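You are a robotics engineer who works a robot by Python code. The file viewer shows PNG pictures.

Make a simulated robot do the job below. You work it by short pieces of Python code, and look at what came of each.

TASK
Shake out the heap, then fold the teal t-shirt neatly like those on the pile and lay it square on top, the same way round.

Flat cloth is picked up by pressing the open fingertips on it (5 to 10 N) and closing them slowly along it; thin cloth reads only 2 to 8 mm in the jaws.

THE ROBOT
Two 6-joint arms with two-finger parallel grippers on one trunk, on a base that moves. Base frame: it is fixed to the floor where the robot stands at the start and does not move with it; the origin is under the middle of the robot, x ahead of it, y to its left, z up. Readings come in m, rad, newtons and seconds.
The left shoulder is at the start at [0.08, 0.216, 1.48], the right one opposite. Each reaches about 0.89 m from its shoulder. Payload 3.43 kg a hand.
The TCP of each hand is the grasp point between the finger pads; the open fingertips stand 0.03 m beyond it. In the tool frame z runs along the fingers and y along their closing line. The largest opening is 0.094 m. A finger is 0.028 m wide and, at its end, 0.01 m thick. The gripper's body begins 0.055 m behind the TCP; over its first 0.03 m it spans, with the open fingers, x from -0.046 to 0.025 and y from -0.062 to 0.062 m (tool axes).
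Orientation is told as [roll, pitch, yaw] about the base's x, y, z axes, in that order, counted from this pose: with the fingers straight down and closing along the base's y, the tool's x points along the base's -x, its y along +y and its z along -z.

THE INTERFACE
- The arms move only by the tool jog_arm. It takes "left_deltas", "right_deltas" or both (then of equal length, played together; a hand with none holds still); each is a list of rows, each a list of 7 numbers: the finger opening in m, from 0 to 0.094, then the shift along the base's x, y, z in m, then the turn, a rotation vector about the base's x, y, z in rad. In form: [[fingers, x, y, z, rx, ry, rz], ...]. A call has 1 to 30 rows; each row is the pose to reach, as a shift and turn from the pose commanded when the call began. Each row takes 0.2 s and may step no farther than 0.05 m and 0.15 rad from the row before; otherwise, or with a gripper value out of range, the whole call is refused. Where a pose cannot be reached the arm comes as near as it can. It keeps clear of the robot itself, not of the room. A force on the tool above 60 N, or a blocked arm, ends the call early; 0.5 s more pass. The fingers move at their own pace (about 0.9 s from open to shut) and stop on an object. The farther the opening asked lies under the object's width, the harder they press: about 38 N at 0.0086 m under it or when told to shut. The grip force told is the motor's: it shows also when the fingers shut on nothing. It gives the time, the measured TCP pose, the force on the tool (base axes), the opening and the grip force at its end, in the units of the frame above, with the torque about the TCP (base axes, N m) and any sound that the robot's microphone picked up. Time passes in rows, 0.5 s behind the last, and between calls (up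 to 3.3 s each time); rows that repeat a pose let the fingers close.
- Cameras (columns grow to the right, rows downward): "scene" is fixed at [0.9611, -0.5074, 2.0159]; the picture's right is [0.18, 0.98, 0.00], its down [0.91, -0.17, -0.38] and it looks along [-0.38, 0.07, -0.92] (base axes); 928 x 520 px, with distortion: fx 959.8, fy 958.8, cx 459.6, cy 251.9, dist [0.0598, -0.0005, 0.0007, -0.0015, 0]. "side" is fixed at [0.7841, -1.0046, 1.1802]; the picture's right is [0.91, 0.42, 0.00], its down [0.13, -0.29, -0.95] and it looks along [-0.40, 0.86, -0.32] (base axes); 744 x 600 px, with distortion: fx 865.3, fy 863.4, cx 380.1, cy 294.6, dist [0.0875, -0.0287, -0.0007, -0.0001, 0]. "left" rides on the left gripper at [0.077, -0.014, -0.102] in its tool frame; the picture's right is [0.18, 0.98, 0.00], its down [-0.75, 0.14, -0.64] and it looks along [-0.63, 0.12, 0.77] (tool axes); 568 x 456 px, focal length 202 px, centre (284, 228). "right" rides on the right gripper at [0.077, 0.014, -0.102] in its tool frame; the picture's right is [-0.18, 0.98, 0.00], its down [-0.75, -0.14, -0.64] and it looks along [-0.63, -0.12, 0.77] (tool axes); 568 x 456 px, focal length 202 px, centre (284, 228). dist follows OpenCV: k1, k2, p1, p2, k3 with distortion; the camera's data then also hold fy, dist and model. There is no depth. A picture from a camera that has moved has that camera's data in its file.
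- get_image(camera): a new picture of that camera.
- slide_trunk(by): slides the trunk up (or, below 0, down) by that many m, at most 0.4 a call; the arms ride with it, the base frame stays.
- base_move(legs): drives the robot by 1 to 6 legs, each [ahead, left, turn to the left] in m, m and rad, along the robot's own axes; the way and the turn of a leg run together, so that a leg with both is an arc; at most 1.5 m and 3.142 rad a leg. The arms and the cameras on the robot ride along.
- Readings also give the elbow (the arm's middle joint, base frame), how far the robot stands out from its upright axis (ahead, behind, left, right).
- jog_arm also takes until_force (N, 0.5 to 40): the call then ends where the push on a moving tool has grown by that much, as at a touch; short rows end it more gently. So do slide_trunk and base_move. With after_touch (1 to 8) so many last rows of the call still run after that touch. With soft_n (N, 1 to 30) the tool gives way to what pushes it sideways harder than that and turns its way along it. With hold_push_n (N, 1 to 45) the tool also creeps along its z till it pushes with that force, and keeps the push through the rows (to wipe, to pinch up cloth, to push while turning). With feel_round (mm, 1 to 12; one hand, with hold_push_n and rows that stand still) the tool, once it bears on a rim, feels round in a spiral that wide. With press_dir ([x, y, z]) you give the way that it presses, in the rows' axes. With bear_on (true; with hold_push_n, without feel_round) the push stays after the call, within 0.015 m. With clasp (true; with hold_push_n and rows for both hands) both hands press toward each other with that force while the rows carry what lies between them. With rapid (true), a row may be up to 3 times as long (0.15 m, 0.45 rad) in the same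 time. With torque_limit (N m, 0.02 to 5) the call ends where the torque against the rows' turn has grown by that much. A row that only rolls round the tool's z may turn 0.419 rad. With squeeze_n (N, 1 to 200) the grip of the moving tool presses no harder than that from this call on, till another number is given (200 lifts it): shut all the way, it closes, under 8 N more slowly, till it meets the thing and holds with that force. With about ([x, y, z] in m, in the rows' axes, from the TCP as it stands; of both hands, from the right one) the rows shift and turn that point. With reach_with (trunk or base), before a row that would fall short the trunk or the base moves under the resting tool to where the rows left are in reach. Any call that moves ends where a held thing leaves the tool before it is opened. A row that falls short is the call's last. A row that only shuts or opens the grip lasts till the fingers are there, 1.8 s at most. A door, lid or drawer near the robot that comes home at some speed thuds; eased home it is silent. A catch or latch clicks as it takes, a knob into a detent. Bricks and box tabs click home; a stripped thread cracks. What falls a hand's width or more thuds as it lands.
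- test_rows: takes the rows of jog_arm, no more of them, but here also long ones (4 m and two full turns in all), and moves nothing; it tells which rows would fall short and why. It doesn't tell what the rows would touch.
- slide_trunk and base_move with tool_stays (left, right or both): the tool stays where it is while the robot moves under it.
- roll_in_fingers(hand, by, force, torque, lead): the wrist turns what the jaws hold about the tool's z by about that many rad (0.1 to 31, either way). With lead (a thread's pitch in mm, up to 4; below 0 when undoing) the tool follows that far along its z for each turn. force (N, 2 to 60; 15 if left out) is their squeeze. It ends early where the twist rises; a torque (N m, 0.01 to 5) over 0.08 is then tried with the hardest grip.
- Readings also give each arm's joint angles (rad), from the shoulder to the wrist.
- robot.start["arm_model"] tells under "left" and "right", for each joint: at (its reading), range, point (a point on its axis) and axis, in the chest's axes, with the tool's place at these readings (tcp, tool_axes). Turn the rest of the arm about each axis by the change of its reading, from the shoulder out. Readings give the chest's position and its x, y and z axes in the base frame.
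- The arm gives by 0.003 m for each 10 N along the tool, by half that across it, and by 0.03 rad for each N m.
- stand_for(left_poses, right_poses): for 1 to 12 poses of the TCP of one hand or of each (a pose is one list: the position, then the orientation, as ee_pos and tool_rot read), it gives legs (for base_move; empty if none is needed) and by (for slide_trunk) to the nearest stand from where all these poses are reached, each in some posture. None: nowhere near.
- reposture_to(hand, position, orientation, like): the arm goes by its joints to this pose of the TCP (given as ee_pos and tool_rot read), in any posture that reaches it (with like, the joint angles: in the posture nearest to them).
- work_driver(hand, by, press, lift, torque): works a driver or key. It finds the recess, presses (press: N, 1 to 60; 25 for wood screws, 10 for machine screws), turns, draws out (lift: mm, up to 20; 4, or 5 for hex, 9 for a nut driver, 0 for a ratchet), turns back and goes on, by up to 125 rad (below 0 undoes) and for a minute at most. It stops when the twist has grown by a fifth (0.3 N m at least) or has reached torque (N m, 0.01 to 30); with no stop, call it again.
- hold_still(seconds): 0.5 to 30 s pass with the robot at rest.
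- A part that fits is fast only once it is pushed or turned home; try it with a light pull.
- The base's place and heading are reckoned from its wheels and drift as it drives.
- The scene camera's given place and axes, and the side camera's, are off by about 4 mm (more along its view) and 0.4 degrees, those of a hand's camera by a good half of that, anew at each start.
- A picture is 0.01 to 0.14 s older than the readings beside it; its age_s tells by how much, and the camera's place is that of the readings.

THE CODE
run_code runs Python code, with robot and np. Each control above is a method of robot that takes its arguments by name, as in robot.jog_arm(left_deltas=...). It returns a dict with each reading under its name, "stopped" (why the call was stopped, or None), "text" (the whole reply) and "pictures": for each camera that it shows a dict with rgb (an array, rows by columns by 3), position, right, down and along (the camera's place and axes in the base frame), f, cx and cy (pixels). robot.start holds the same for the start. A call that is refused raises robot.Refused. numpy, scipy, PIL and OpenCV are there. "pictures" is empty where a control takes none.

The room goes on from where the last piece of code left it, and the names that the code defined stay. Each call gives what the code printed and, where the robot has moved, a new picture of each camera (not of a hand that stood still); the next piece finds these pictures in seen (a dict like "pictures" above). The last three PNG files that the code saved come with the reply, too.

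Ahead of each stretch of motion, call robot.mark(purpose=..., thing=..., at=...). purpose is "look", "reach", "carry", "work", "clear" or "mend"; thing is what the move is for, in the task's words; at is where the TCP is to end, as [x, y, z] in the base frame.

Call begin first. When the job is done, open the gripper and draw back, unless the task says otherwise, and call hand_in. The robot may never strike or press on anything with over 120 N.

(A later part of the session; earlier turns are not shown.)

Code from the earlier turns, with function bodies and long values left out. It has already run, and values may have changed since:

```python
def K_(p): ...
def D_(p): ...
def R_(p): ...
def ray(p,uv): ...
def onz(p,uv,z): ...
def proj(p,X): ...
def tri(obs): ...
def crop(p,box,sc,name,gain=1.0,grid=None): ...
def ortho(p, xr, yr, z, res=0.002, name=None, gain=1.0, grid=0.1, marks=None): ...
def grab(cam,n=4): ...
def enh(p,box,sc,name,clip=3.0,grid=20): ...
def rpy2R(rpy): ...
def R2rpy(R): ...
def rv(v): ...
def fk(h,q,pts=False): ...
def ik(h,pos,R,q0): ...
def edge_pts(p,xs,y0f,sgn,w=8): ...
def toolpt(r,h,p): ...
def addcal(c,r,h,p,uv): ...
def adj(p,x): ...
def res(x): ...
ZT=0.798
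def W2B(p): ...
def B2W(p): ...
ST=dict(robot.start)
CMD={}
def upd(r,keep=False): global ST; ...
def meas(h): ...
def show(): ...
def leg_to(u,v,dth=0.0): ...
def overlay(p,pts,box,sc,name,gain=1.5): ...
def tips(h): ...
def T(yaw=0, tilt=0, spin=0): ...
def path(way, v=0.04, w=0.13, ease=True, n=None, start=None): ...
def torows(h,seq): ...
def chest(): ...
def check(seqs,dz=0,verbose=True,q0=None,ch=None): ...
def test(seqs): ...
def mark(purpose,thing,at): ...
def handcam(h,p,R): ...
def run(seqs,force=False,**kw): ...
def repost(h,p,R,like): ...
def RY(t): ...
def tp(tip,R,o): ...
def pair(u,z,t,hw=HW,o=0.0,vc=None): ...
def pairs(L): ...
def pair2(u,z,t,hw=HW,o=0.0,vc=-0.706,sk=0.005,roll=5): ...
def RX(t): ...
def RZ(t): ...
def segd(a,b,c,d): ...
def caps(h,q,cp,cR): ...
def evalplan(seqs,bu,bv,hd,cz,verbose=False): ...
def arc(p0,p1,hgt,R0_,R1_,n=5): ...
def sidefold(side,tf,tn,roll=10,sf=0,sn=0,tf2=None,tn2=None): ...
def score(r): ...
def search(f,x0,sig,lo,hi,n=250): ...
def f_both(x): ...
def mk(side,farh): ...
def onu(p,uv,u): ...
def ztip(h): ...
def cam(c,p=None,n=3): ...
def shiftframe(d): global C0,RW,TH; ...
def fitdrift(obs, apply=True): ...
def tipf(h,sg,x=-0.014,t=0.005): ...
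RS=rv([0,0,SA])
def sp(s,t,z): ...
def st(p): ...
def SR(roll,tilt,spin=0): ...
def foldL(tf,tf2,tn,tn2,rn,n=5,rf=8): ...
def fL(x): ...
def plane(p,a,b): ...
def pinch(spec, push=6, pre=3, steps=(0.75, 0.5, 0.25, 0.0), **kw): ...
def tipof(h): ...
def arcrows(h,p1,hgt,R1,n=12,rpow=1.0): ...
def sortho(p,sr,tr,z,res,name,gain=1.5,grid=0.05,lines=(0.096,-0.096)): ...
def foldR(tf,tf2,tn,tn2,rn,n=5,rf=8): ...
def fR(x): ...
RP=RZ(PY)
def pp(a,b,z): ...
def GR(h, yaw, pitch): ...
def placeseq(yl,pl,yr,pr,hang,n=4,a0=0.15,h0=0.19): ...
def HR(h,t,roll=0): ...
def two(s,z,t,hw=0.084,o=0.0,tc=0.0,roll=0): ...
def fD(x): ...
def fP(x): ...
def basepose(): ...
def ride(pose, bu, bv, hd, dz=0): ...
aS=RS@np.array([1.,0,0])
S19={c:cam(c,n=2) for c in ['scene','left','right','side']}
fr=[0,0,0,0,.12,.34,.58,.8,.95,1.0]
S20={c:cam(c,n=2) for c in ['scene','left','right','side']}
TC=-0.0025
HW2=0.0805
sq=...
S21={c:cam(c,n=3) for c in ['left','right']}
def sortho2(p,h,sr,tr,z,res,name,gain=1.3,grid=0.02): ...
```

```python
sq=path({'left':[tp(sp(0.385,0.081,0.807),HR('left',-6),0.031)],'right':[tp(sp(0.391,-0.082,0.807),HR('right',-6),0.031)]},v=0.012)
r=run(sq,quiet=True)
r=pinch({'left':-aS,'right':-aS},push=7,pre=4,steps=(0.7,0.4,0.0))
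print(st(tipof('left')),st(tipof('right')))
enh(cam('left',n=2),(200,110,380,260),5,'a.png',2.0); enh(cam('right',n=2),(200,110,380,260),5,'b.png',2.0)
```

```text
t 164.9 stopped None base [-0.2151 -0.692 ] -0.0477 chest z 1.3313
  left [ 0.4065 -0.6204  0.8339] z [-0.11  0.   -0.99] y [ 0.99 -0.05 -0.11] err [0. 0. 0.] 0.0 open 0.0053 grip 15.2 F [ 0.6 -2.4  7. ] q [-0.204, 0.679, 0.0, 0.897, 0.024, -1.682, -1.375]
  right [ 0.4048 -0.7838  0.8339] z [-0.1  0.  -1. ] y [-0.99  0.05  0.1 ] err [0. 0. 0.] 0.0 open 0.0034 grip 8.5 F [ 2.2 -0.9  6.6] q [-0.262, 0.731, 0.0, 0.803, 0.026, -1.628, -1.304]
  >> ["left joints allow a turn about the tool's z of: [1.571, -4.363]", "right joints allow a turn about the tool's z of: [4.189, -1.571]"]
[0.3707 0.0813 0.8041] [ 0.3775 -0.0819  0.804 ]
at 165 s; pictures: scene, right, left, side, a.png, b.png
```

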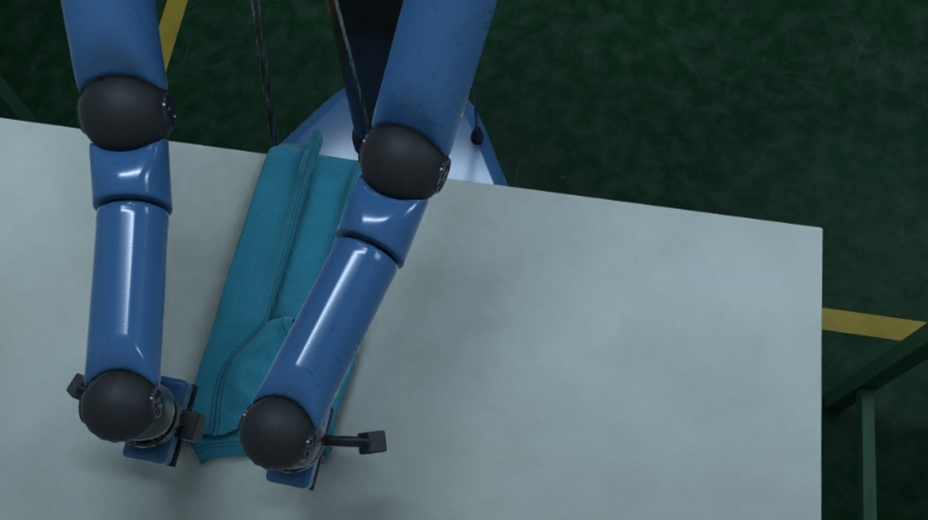

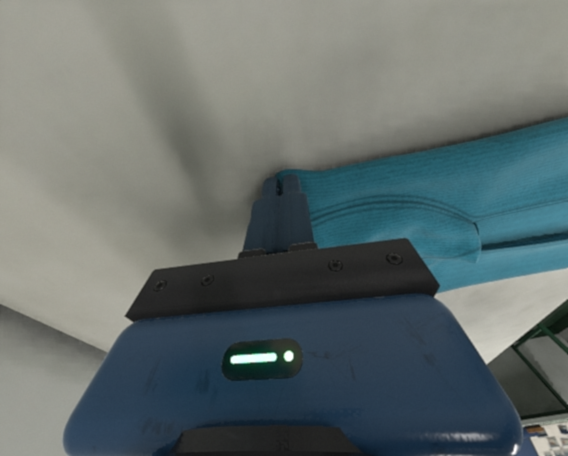

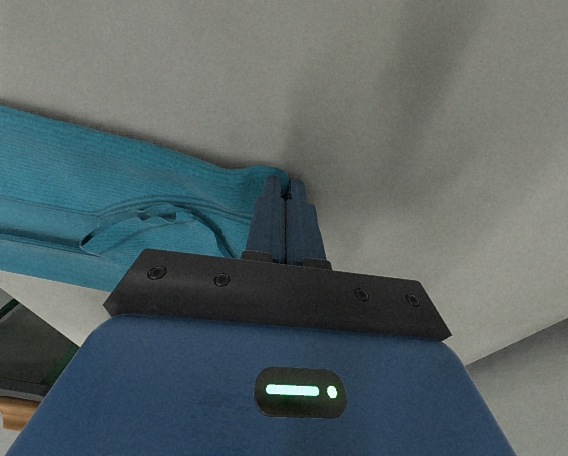

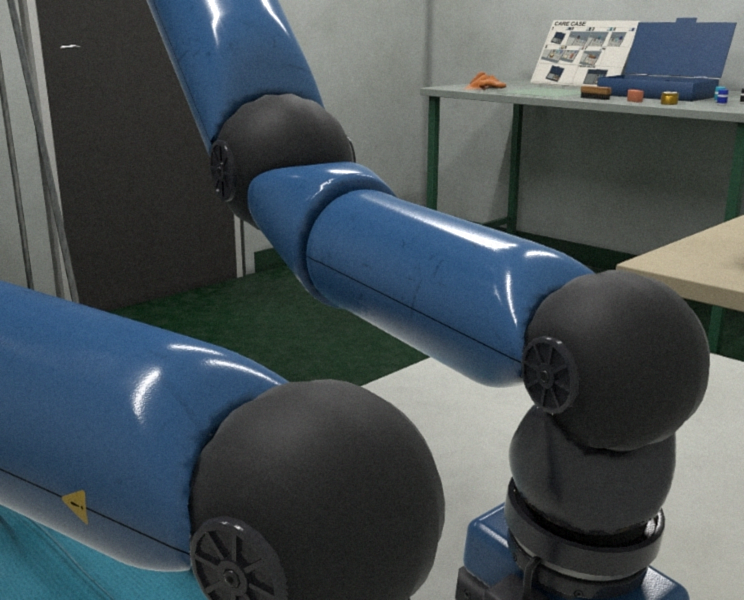

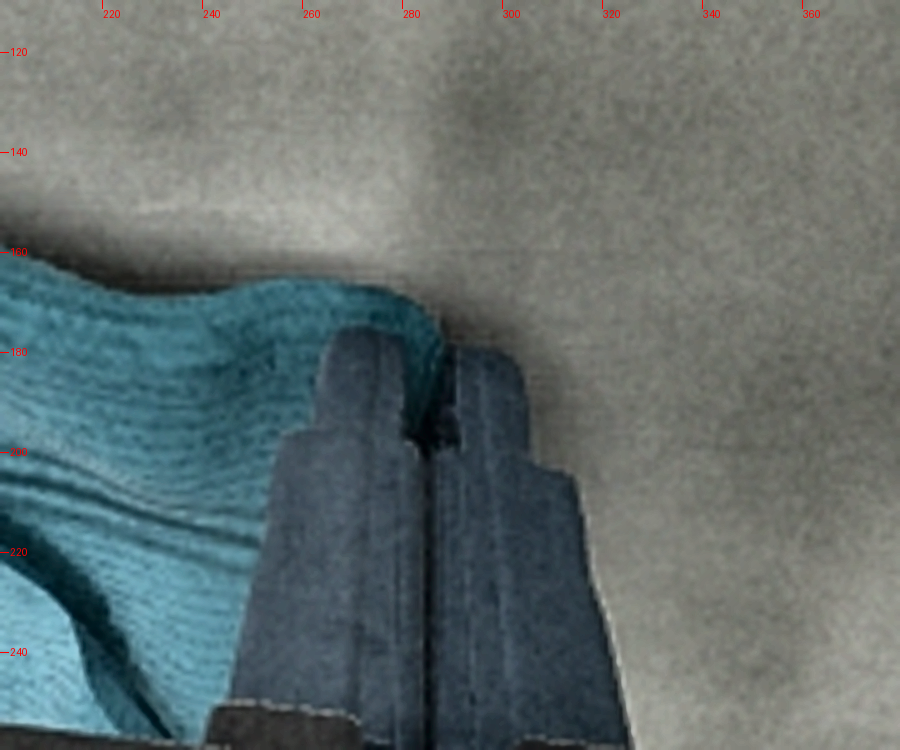

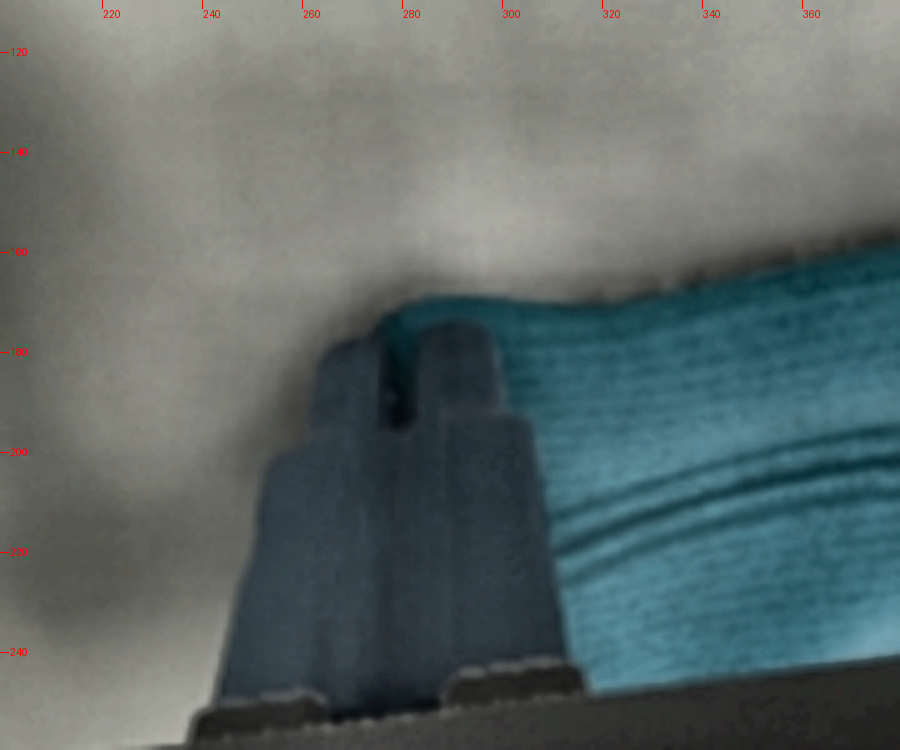

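```python
def hf(sl,sr,z,t,o=0.0): return {'left':tp(sp(sl,0.0813,z),HR('left',t),o),'right':tp(sp(sr,-0.082,z),HR('right',t),o)}
sq=path(pairs([hf(0.333,0.339,0.86,6),hf(0.26,0.263,0.92,28)]),v=0.022,w=0.1); check(sq); test(sq)
b,th=basepose(); b2=b-aS*0.225
end=path(pairs([hf(-0.012,-0.016,0.868,46),hf(-0.038,-0.044,0.818,60)]),start=hf(0.035,0.038,0.92,28),v=0.02,w=0.1)
print(evalplan(end,b2[0],b2[1],np.degrees(th),1.331))
mark('work','teal t-shirt: fold it in half',end['left'][-1][0])
r=run(sq)
assert ST['left_opening']>0.002 and ST['right_opening']>0.002
r=robot.base_move(legs=[leg_to(b2[0],b2[1],th)]); upd(r); show()
print(st(tipof('left')),st(tipof('right')))
```

```text
left n 10 max err 0.0000 at 5 qmin [-0.35  0.06  0.    1.02 -0.16 -1.84 -1.37] qmax [-0.21  0.62  0.    2.14  0.02 -1.72 -1.29] max dq 0.19 elbow zmin 0.97 last [-0.35  0.06  0.    2.14 -0.16 -1.73 -1.29]
right n 10 max err 0.0000 at 7 qmin [-0.45  0.1   0.    0.94 -0.21 -1.82 -1.3 ] qmax [-0.27  0.67  0.    2.09  0.02 -1.68 -1.2 ] max dq 0.2 elbow zmin 0.97 last [-0.45  0.1   0.    2.09 -0.21 -1.74 -1.2 ]
every row is in reach
(0.0, np.float64(0.33), np.float64(0.063), np.float64(0.056), np.float64(0.003))
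t 167.5 stopped None base [-0.2151 -0.692 ] -0.0477 chest z 1.3312
  left [ 0.2792 -0.6141  0.9438] z [ 0.46 -0.02 -0.89] y [ 0.89 -0.04  0.46] err [ 0.0006  0.     -0.0027] 0.007 open 0.0038 grip 38.2 F [ 2.6 -0.1  0.5] q [-0.351, 0.056, 0.0, 2.136, -0.161, -1.731, -1.286]
  right [ 0.2738 -0.7775  0.9431] z [ 0.46 -0.03 -0.89] y [-0.89  0.05 -0.46] err [ 0.0003 -0.0001 -0.0034] 0.012 open 0.003 grip 7.8 F [-1.2 -1.9  0.4] q [-0.447, 0.098, 0.0, 2.082, -0.208, -1.744, -1.197]
  >> ["left joints allow a turn about the tool's z of: [1.571, -4.189]", "right joints allow a turn about the tool's z of: [4.189, -1.745]"]
t 169.9 stopped None base [-0.4365 -0.6795] -0.0417 chest z 1.3312
  left [ 0.0576 -0.6031  0.9437] z [ 0.46 -0.02 -0.89] y [ 0.89 -0.04  0.46] err [0. 0. 0.] 0.0 open 0.0038 grip 38.2 F [2.4 1.3 0.8] q [-0.351, 0.054, 0.0, 2.136, -0.161, -1.731, -1.286]
  right [ 0.0525 -0.767   0.9432] z [ 0.46 -0.03 -0.89] y [-0.89  0.05 -0.46] err [0. 0. 0.] 0.0 open 0.003 grip 8.2 F [-1.6 -0.7  1.1] q [-0.447, 0.096, 0.0, 2.084, -0.206, -1.744, -1.197]
[0.0385 0.0813 0.9171] [ 0.0414 -0.0828  0.9165]
at 170 s; pictures: scene, right, left, side
```

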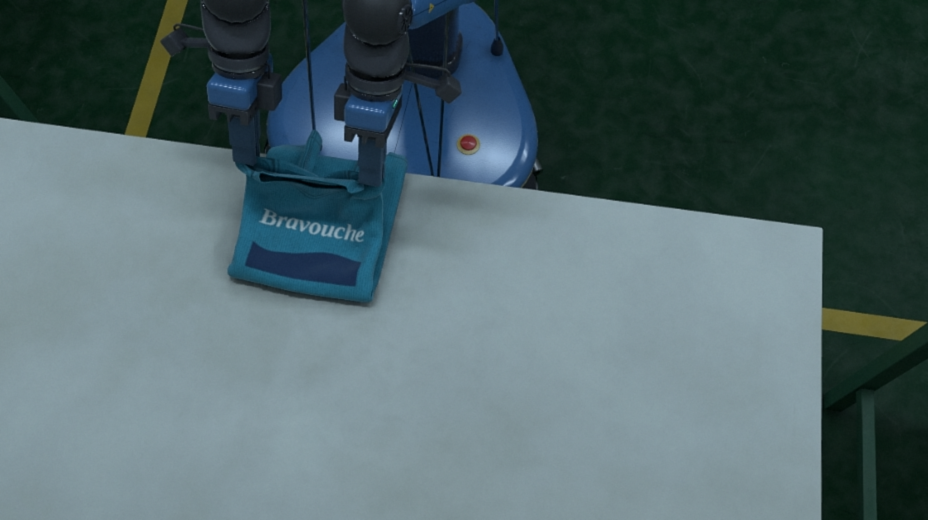

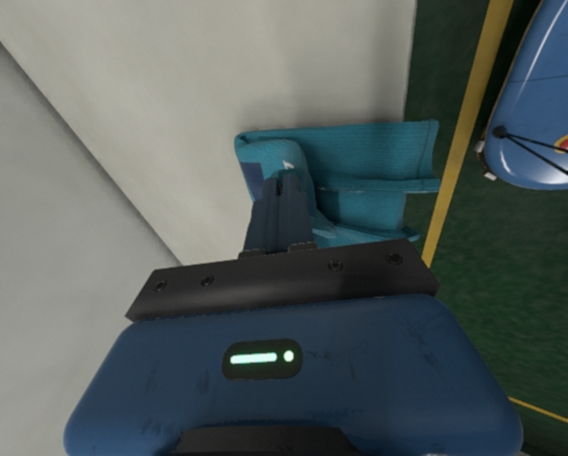

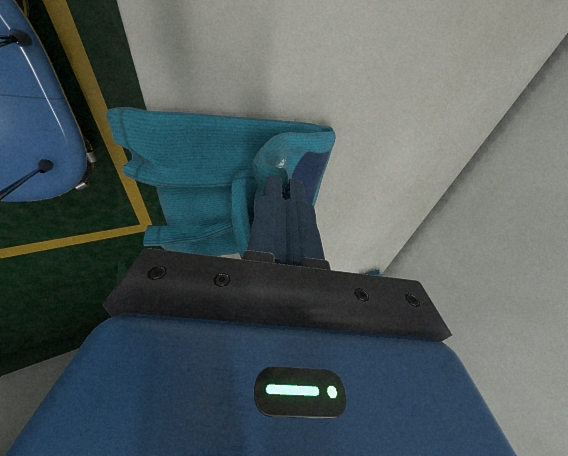

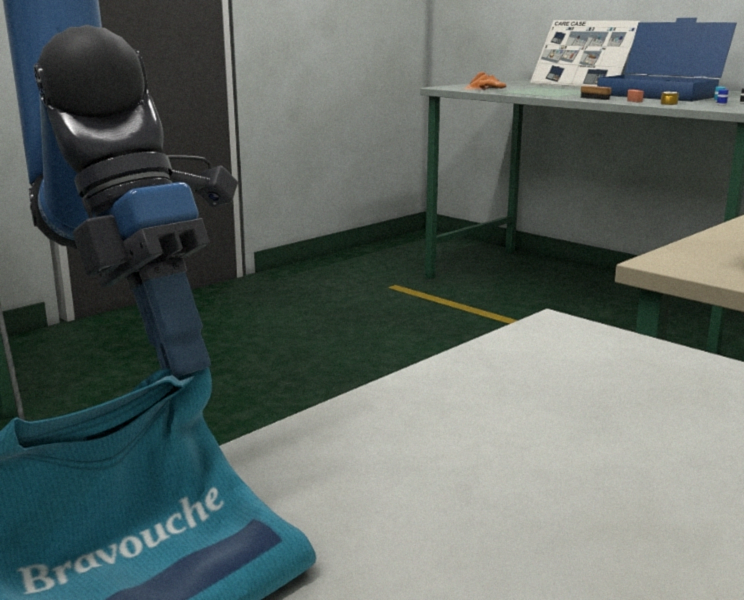

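```python
S22={c:cam(c,n=2) for c in ['scene','left','right','side']}
sortho(S22['scene'],(-0.12,0.26),(-0.16,0.16),ZT+0.012,0.0005,'a.png')
enh(S22['left'],(90,90,350,270),4,'b.png',2.0,20); enh(S22['right'],(220,100,460,260),4,'c.png',2.0,20)
```

```text
at 173 s; pictures: a.png, b.png, c.png
```

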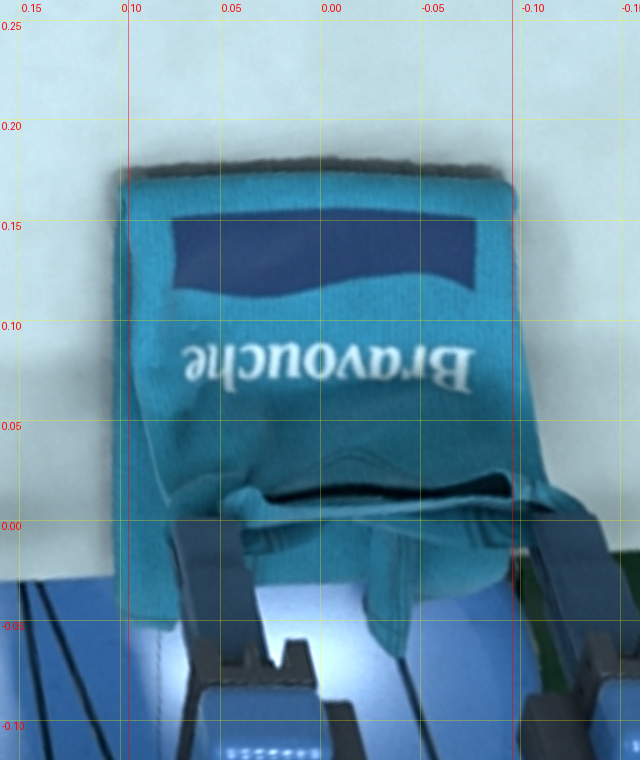

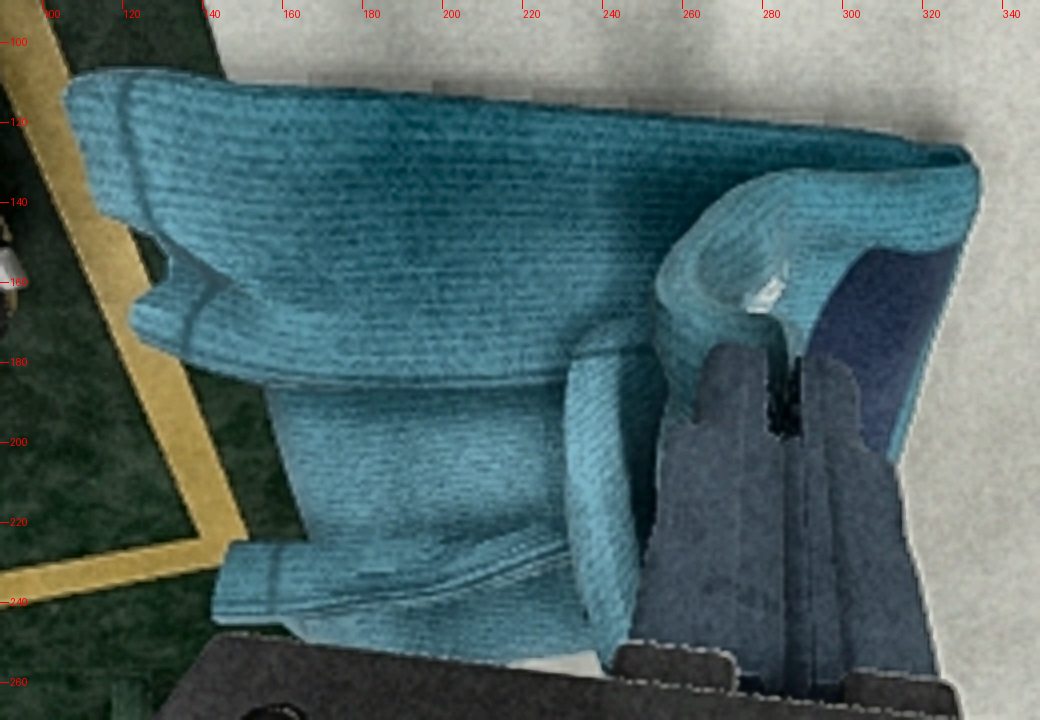

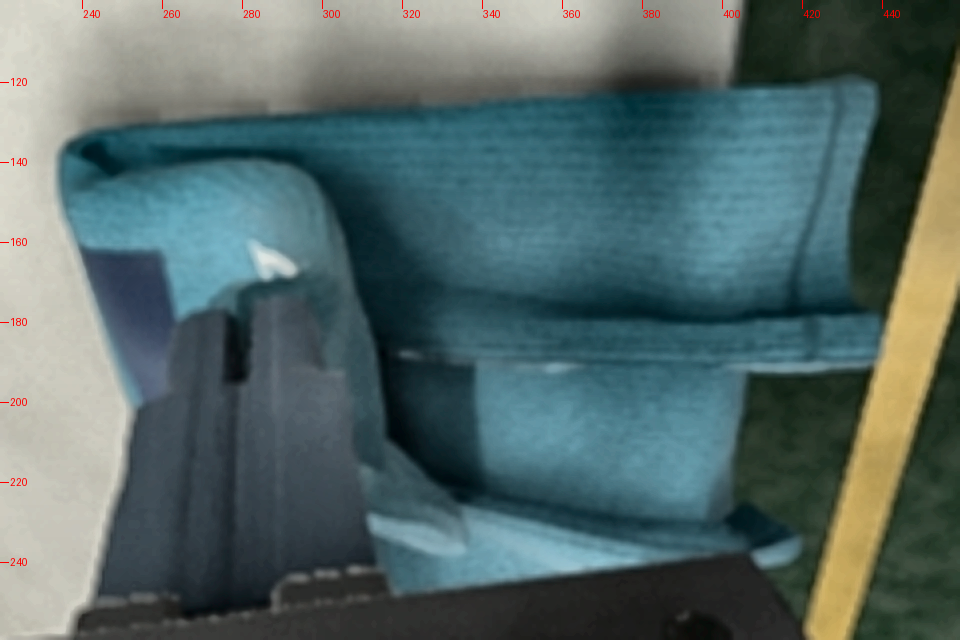

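```python
sq=path(pairs([hf(-0.006,-0.009,0.868,46),hf(-0.035,-0.039,0.820,62)]),v=0.018,w=0.09); check(sq); test(sq)
r=run(sq)
S23={c:cam(c,n=2) for c in ['scene','left','right','side']}
sortho(S23['scene'],(-0.12,0.26),(-0.16,0.16),ZT+0.015,0.0005,'a.png')
enh(S23['left'],(180,60,480,260),3,'b.png',2.0,20); enh(S23['right'],(90,60,390,260),3,'c.png',2.0,20)
```

```text
left n 10 max err 0.0000 at 4 qmin [-0.67 -0.47  0.    1.96 -0.92 -1.67 -1.27] qmax [-0.36  0.01  0.    2.19 -0.18 -0.75 -0.46] max dq 0.16 elbow zmin 0.97 last [-0.67 -0.47  0.    1.96 -0.92 -0.75 -0.46]
right n 10 max err 0.0000 at 5 qmin [-0.84 -0.4   0.    1.92 -0.98 -1.69 -1.18] qmax [-0.46  0.05  0.    2.15 -0.23 -0.91 -0.34] max dq 0.15 elbow zmin 0.97 last [-0.84 -0.4   0.    1.92 -0.98 -0.91 -0.34]
every row is in reach
t 175.7 stopped None base [-0.4361 -0.6794] -0.0417 chest z 1.3313
  left [-0.0279 -0.5989  0.8336] z [ 0.88 -0.05 -0.47] y [ 0.47 -0.02  0.88] err [ 0.0004 -0.0002 -0.0005] 0.003 open 0.0038 grip 38.3 F [6.1 4.2 1.3] q [-0.668, -0.468, 0.0, 1.963, -0.916, -0.75, -0.459]
  right [-0.0405 -0.7616  0.8341] z [ 0.88 -0.04 -0.47] y [-0.47  0.02 -0.88] err [0. 0. 0.] 0.004 open 0.003 grip 7.8 F [-0.1 -2.8  1.4] q [-0.838, -0.405, 0.0, 1.923, -0.984, -0.911, -0.342]
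  >> ["left joints allow a turn about the tool's z of: [2.443, -3.491]", "right joints allow a turn about the tool's z of: [3.316, -2.618]"]
at 176 s; pictures: scene, right, left, side, a.png, b.png, c.png
```

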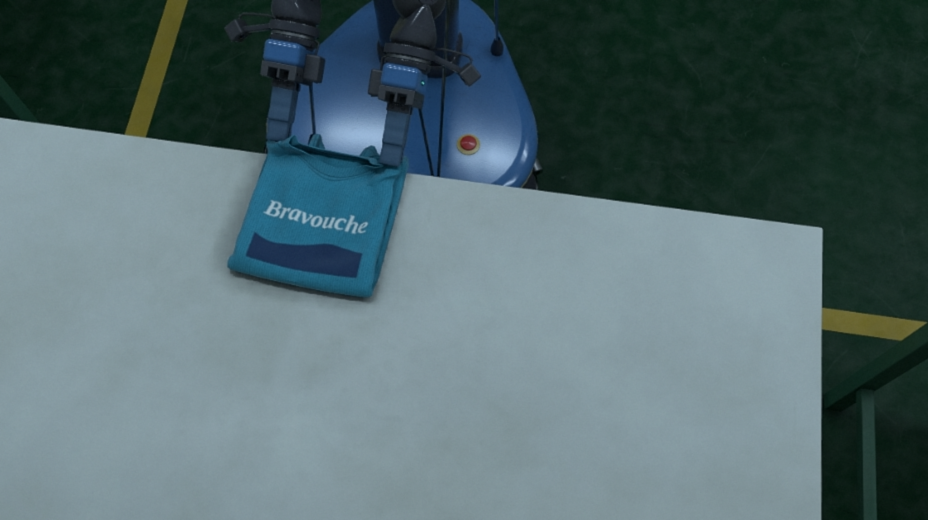

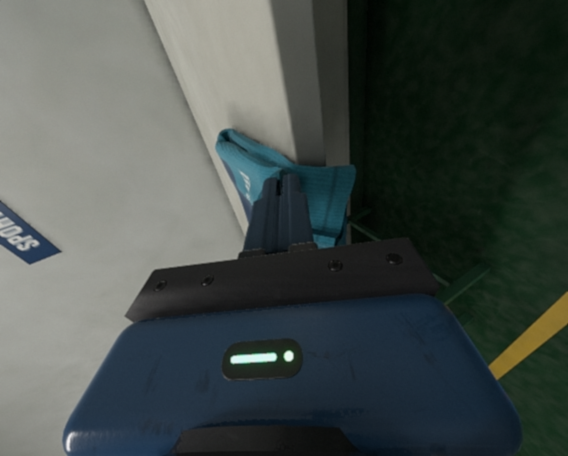

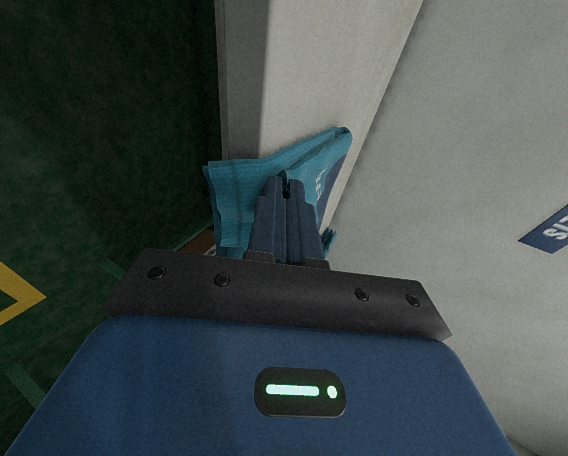

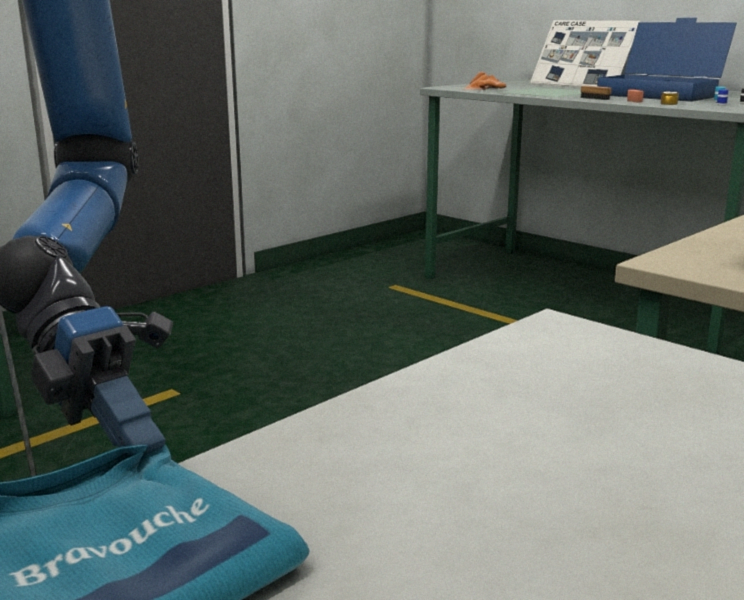

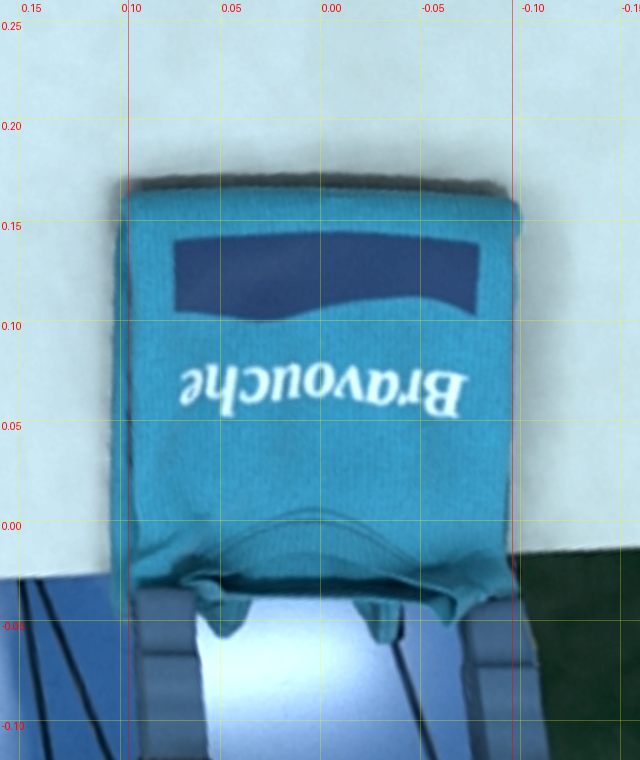

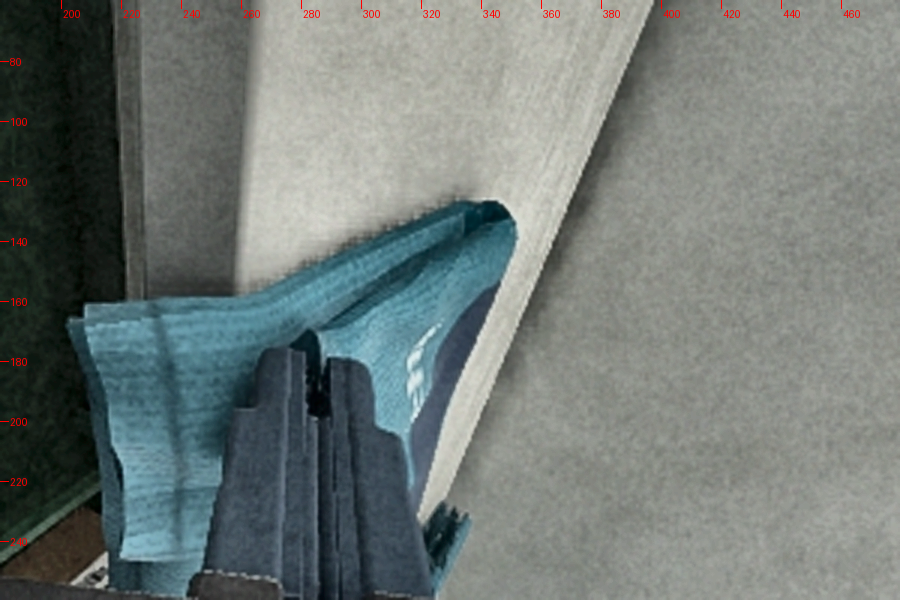

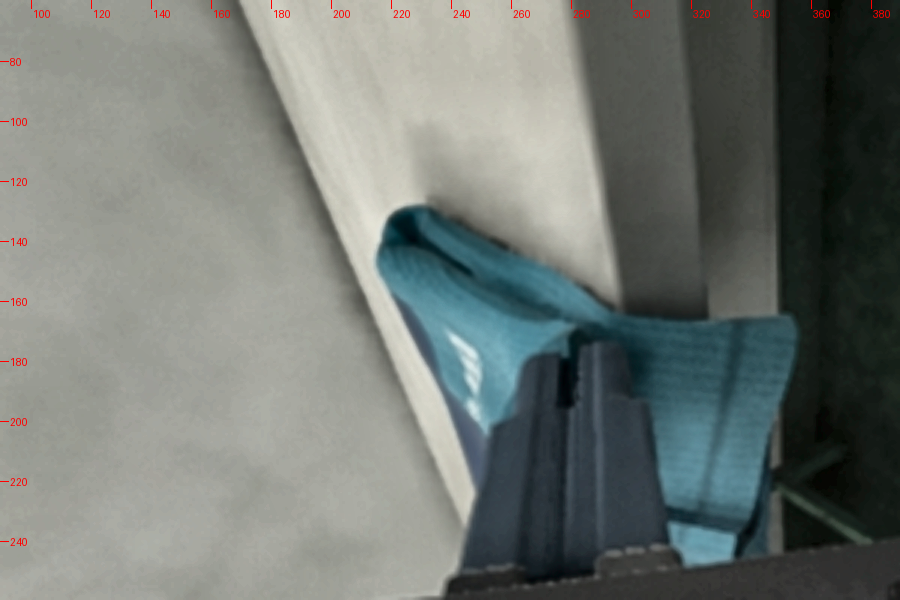

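```python
def GR2(h,phi,p,p0=5): return RY(-p)@RZ(phi)@RY(90-p0)@T(-90 if h=='left' else 90,0)
def placeseq2(fl,pl,fr_,pr,pl0,pr0,n=4,a0=0.16,h0=0.185):
    out={'left':[],'right':[]}
    for s in np.linspace(0,1,n):
        ang=np.pi/2*s; a=0.03+a0*(1-np.sin(ang)); z=0.870+h0*np.cos(ang)
        out['left'].append(tp(pp(a,0.080,z),RP@GR2('left',fl,pl0+(pl-pl0)*s),0)); out['right'].append(tp(pp(a,-0.07,z),RP@GR2('right',fr_,pr0+(pr-pr0)*s),0))
    return out
QN={'left':[0,.8,0,1.0,0,-1.2,-1.5],'right':[0,.8,0,1.0,0,-1.2,-1.5]}
def fP(x):
    sq=placeseq2(*x[4:10]); r=evalplan(sq,*x[:4]); leg=np.hypot(x[0]-0.05,x[1]+1.355)-0.41
    return min(score(r),0.025,leg+0.025)-0.0004*abs(x[6])-0.0003*abs(x[4])-0.0001*(abs(x[5]-25)+abs(x[7]-25))-0.00005*(abs(x[8]-60)+abs(x[9]-60)),[r]
lo_=[-.4,-1.1,-90,1.12,-10,15,0,15,15,15]; hi_=[-.195,-.6,20,1.45,45,95,60,100,100,100]
for x0 in ([-0.196,-0.98,-30,1.2,25,45,35,85,45,80],[-0.196,-0.99,-35,1.15,20,30,45,70,45,70],[-0.196,-0.99,-20,1.25,30,50,25,90,50,90]):
    print(search(fP,x0,[.01,.03,6,.03,6,8,6,8,8,8],lo_,hi_,500))
```

```text
(array([ -0.199,  -0.928, -36.537,   1.15 ,  19.709,  29.85 ,  24.542,  77.736,  48.693,  74.575]), np.float64(0.002), [[0.0, 0.05, 0.037, 0.186, 0.061]])
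(array([ -0.195,  -0.962, -34.116,   1.12 ,  18.929,  26.379,  22.86 ,  72.277,  49.962,  79.966]), np.float64(0.004), [[0.0, 0.06, 0.035, 0.182, 0.055]])
(array([ -0.195,  -0.923, -29.502,   1.172,  25.174,  33.165,  13.825,  83.64 ,  31.532,  67.939]), np.float64(0.003), [[0.0, 0.06, 0.038, 0.223, 0.065]])
at 176 s; pictures: none, as the robot has not moved
```

```python
def hf2(sl,sr,z,t,o,dt=0.003): return {'left':tp(sp(sl,0.0813+dt,z),HR('left',t),o),'right':tp(sp(sr,-0.082+dt,z),HR('right',t),o)}
a=hf2(-0.036,-0.040,0.816,66,0.0); b_=hf2(-0.036,-0.040,0.816,66,0.022)
s2=path(pairs([hf2(-0.075,-0.079,0.818,66,0.03),hf2(-0.10,-0.10,0.82,64,0.05)]),start=b_,v=0.016)
sq={h:[a[h],b_[h]]+s2[h] for h in a}
check(sq); test(sq)
def gpose(du,z,o,pz=0,p0=5,fl=20,fr_=30):
    # du: fingertip centre from the table edge
    out={}
    for h,t,f in (('left',0.086,fl),('right',-0.066,fr_)):
        R=RS@GR2(h,f,pz,p0); P=sp(0,t,z); P=P+aS*(du-P[0])/aS[0]; out[h]=tp(P,R,o)
    return out
QN={'left':[-.3,.3,0,1.5,-.5,-.6,-1],'right':[-.3,.3,0,1.5,-.5,-.6,-1]}
def fG(x):
    r=evalplan(pairs([gpose(-0.06,0.80,0),gpose(0.01,0.80,0),gpose(0.04,0.92,0,25),gpose(0.12,1.08,0,50)]),*x); return min(score(r),0.1),[r]
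def evalplan_nt(*a,**k):
    r=_ev(*a,**k); return r[:4]+(9,)
_ev=evalplan; evalplan=evalplan_nt
def fG(x):
    r=evalplan(pairs([gpose(-0.06,0.80,0),gpose(0.01,0.80,0),gpose(0.04,0.92,0,25),gpose(0.12,1.08,0,50)]),*x); return min(r[1]/2,r[2]+0.03,r[3],0.1)-r[0]*3-0.1*abs(x[3]-1.13)-0.0002*abs(x[2]),[r]
print(search(fG,[-0.62,-0.78,0,1.12],[.03,.03,6,.02],[-.7,-1,-40,1.05],[-.45,-.6,40,1.33],200))
evalplan=_ev
```

```text
left n 8 max err 0.0000 at 5 qmin [-0.98 -0.6   0.    1.91 -1.15 -0.96 -0.29] qmax [-0.69 -0.48  0.    2.01 -1.09 -0.71 -0.12] max dq 0.06 elbow zmin 0.99 last [-0.98 -0.6   0.    2.01 -1.13 -0.96 -0.12]
right n 8 max err 0.0000 at 3 qmin [-1.13 -0.49  0.    1.86 -1.16 -1.14 -0.2 ] qmax [-0.88 -0.4   0.    1.95 -1.12 -0.9  -0.09] max dq 0.06 elbow zmin 0.98 last [-1.13 -0.49  0.    1.95 -1.12 -1.14 -0.09]
right hand would fall short: row 7, 8 (row 7: the arm would meet the robot's body; short by 0.006 m and 0.017 rad; no clear posture reaches the last pose from here; it does with the base 0.0 m ahead and 0.1 to the left; it does with the tool turned by [0.105, 0.244, 0.0] rad about the base axes; with reach_with the robot looks for a place from which the rows are in reach)
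(array([-0.698, -0.756, -0.172,  1.089]), np.float64(0.082), [[0.0, 0.18, 0.079, 0.086, 9.0]])
at 176 s; pictures: scene, side
```

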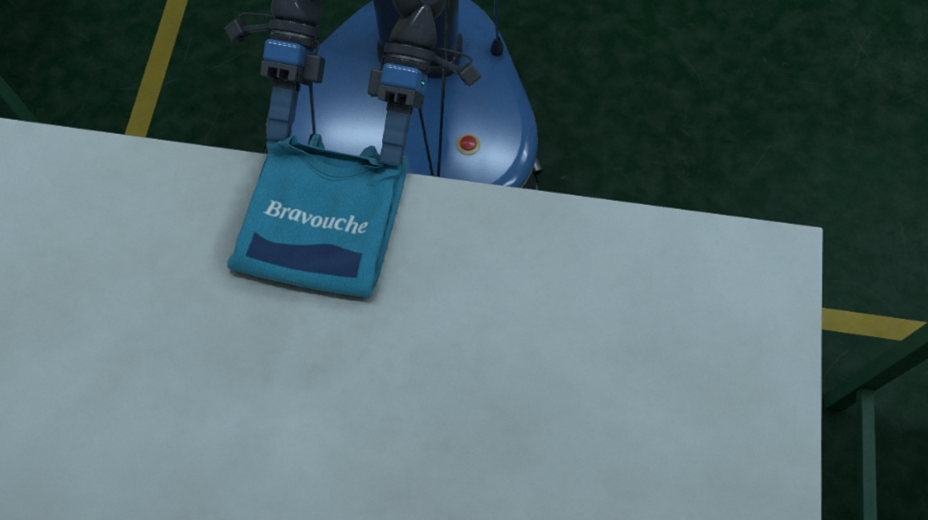

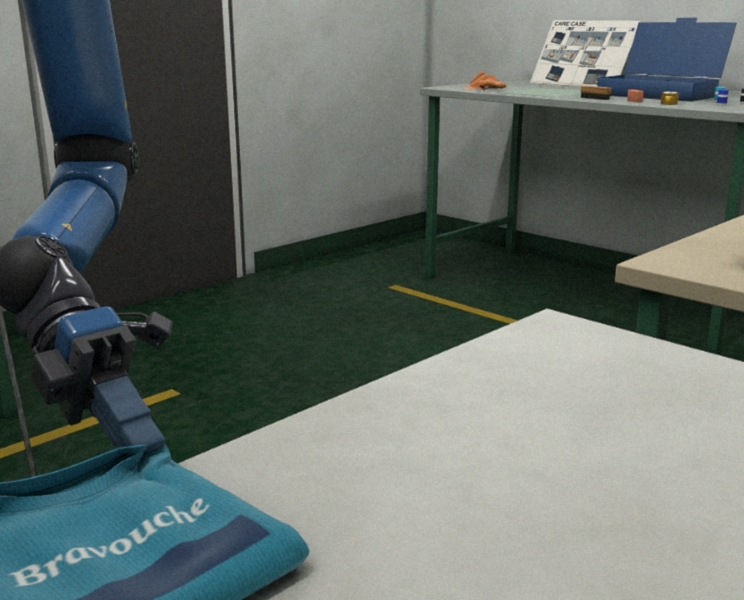

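```python
a=hf2(-0.036,-0.040,0.816,64,0.0); b_=hf2(-0.036,-0.040,0.816,64,0.022)
s2=path(pairs([hf2(-0.082,-0.082,0.820,58,0.04)]),start=b_,v=0.016)
sq={h:[a[h],b_[h]]+s2[h] for h in a}
check(sq); test(sq)
mark('clear','teal t-shirt',sq['left'][-1][0])
r=run(sq)
mark('reach','collar end of the folded teal t-shirt',gpose(-0.05,0.80,0)['left'][0])
r=robot.base_move(legs=[leg_to(-0.66,-0.755,0.0)],tool_stays='both'); upd(r); show()
r=robot.slide_trunk(by=-0.23,tool_stays='both'); upd(r); show()
S24={c:cam(c,n=2) for c in ['scene','left','right','side']}
sortho(S24['scene'],(-0.12,0.26),(-0.16,0.16),ZT+0.015,0.0005,'a.png')
```

```text
left n 7 max err 0.0000 at 0 qmin [-0.81 -0.56  0.    1.93 -1.   -0.9  -0.4 ] qmax [-0.67 -0.48  0.    2.06 -0.9  -0.72 -0.37] max dq 0.05 elbow zmin 0.99 last [-0.81 -0.56  0.    2.06 -0.9  -0.9  -0.4 ]
right n 7 max err 0.0000 at 0 qmin [-0.99 -0.46  0.    1.88 -1.06 -1.07 -0.31] qmax [-0.87 -0.4   0.    2.   -0.94 -0.91 -0.26] max dq 0.04 elbow zmin 0.98 last [-0.99 -0.46  0.    2.   -0.94 -1.07 -0.31]
every row is in reach
t 178.7 stopped None base [-0.4361 -0.6794] -0.0417 chest z 1.3312
  left [-0.0735 -0.5931  0.8358] z [ 0.85 -0.04 -0.53] y [ 0.53 -0.03  0.85] err [ 0.0006  0.0003 -0.0001] 0.002 open 0.0407 grip 0.0 F [4.3 3.4 0.2] q [-0.81, -0.562, 0.0, 2.058, -0.901, -0.894, -0.401]
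  right [-0.0819 -0.7568  0.8358] z [ 0.85 -0.04 -0.53] y [-0.53  0.02 -0.85] err [ 0.0003 -0.0003 -0.0001] 0.003 open 0.041 grip 0.1 F [ 0.2 -2.1  2.2] q [-0.984, -0.463, 0.0, 2.005, -0.937, -1.07, -0.314]
  >> ["left joints allow a turn about the tool's z of: [2.618, -3.316]", "right joints allow a turn about the tool's z of: [3.316, -2.618]"]
t 184.4 stopped None base [-0.6615 -0.7593] -0.0107 chest z 1.3312
  left [-0.0726 -0.5978  0.8359] z [ 0.85 -0.04 -0.53] y [ 0.53 -0.03  0.85] err [0. 0. 0.] 0.0 open 0.0407 grip 0.0 F [ 3.9  3.6 -0.2] q [-0.131, -0.054, 0.0, 1.67, -0.129, -0.609, -1.419]
  right [-0.0825 -0.7603  0.8361] z [ 0.85 -0.05 -0.53] y [-0.53  0.03 -0.85] err [0. 0. 0.] 0.0 open 0.041 grip 0.1 F [-0.2 -1.2  0.7] q [-0.607, 0.112, 0.0, 1.48, -0.759, -0.852, -0.625]
t 188.2 stopped None base [-0.6616 -0.7592] -0.0107 chest z 1.1035
  left [-0.0723 -0.5977  0.837 ] z [ 0.85 -0.04 -0.53] y [ 0.53 -0.03  0.85] err [0. 0. 0.] 0.0 open 0.0407 grip 0.1 F [3.3 3.  1.1] q [-0.131, 0.131, 0.0, 2.218, -0.075, -1.339, -1.508]
  right [-0.0822 -0.7601  0.8368] z [ 0.85 -0.05 -0.53] y [-0.53  0.03 -0.85] err [0. 0. 0.] 0.0 open 0.041 grip 0.1 F [-1.7 -2.2  1.4] q [-0.607, 0.271, 0.0, 2.019, -0.552, -1.417, -1.089]
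at 188 s; pictures: scene, right, left, side, a.png
```

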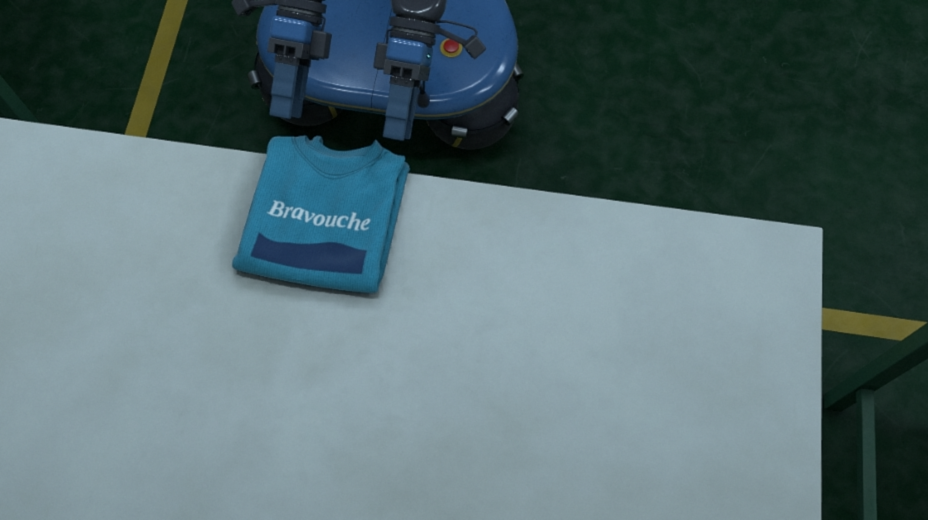

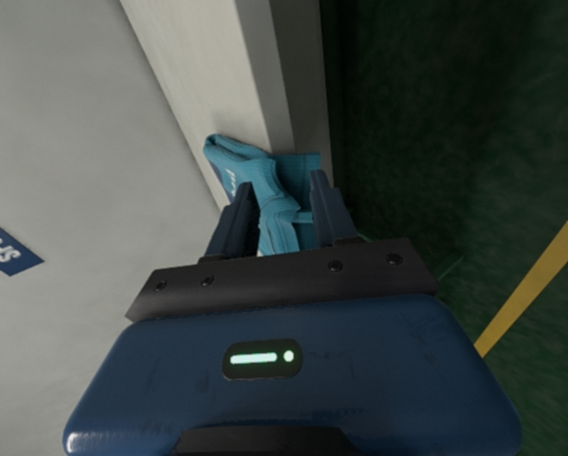

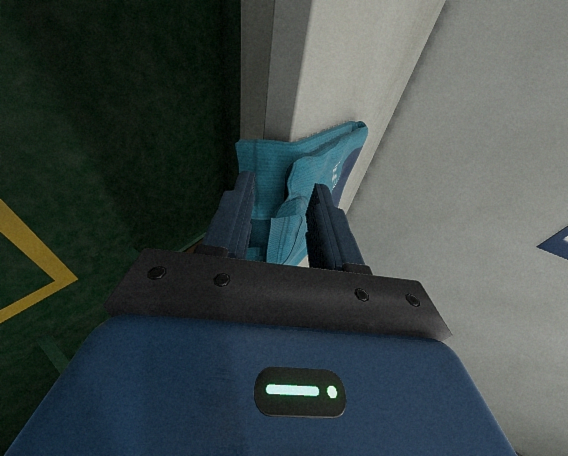

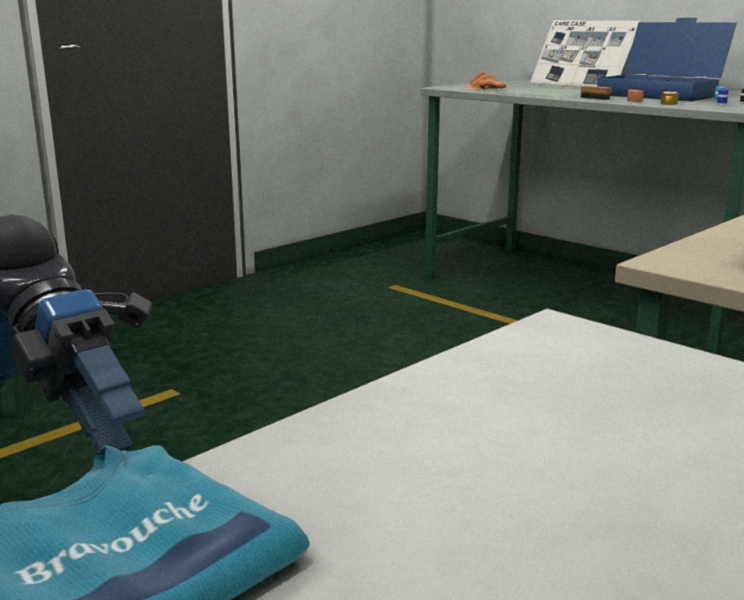

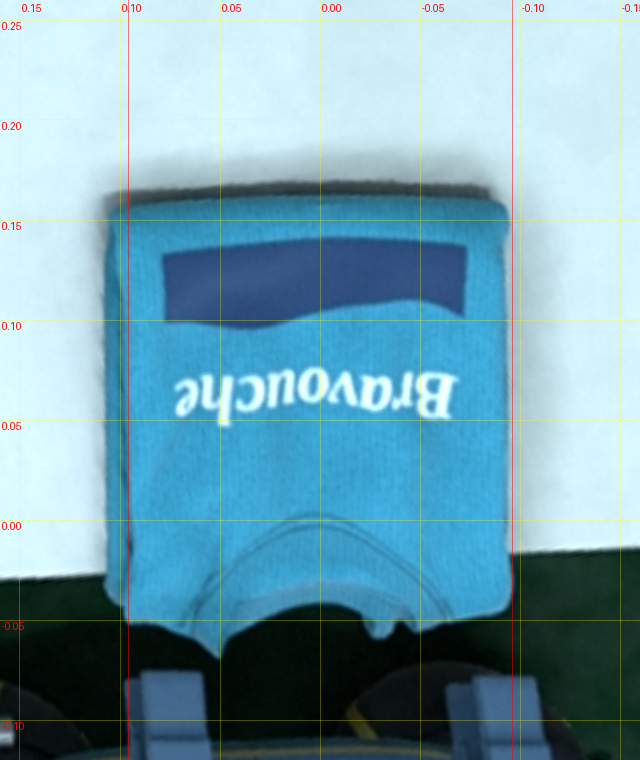

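```python
enh(S24['left'],(210,100,390,270),6,'a.png',2.5,10); enh(S24['right'],(190,110,370,270),6,'b.png',2.5,10)
S24b=cam('scene',n=2); print(np.abs(S24b['rgb'].astype(float)-S24['scene']['rgb'])[130:300,225:420].mean(),np.abs(S24b['rgb'].astype(float)-S24['scene']['rgb'])[330:500,425:620].mean())
overlay(S24['scene'],tips('right')+tips('left'),(250,70,430,180),6,'c.png',1.8)
for h in ('left','right'): print(h,S24[h]['position'],S23[h]['position'])
```

```text
0.6430869783810961 0.6534439416792358
left [-0.1621 -0.516   0.8793] [-0.1205 -0.517   0.8691]
right [-0.1799 -0.8318  0.8789] [-0.14   -0.8346  0.8694]
at 188 s; pictures: a.png, b.png, c.png
```

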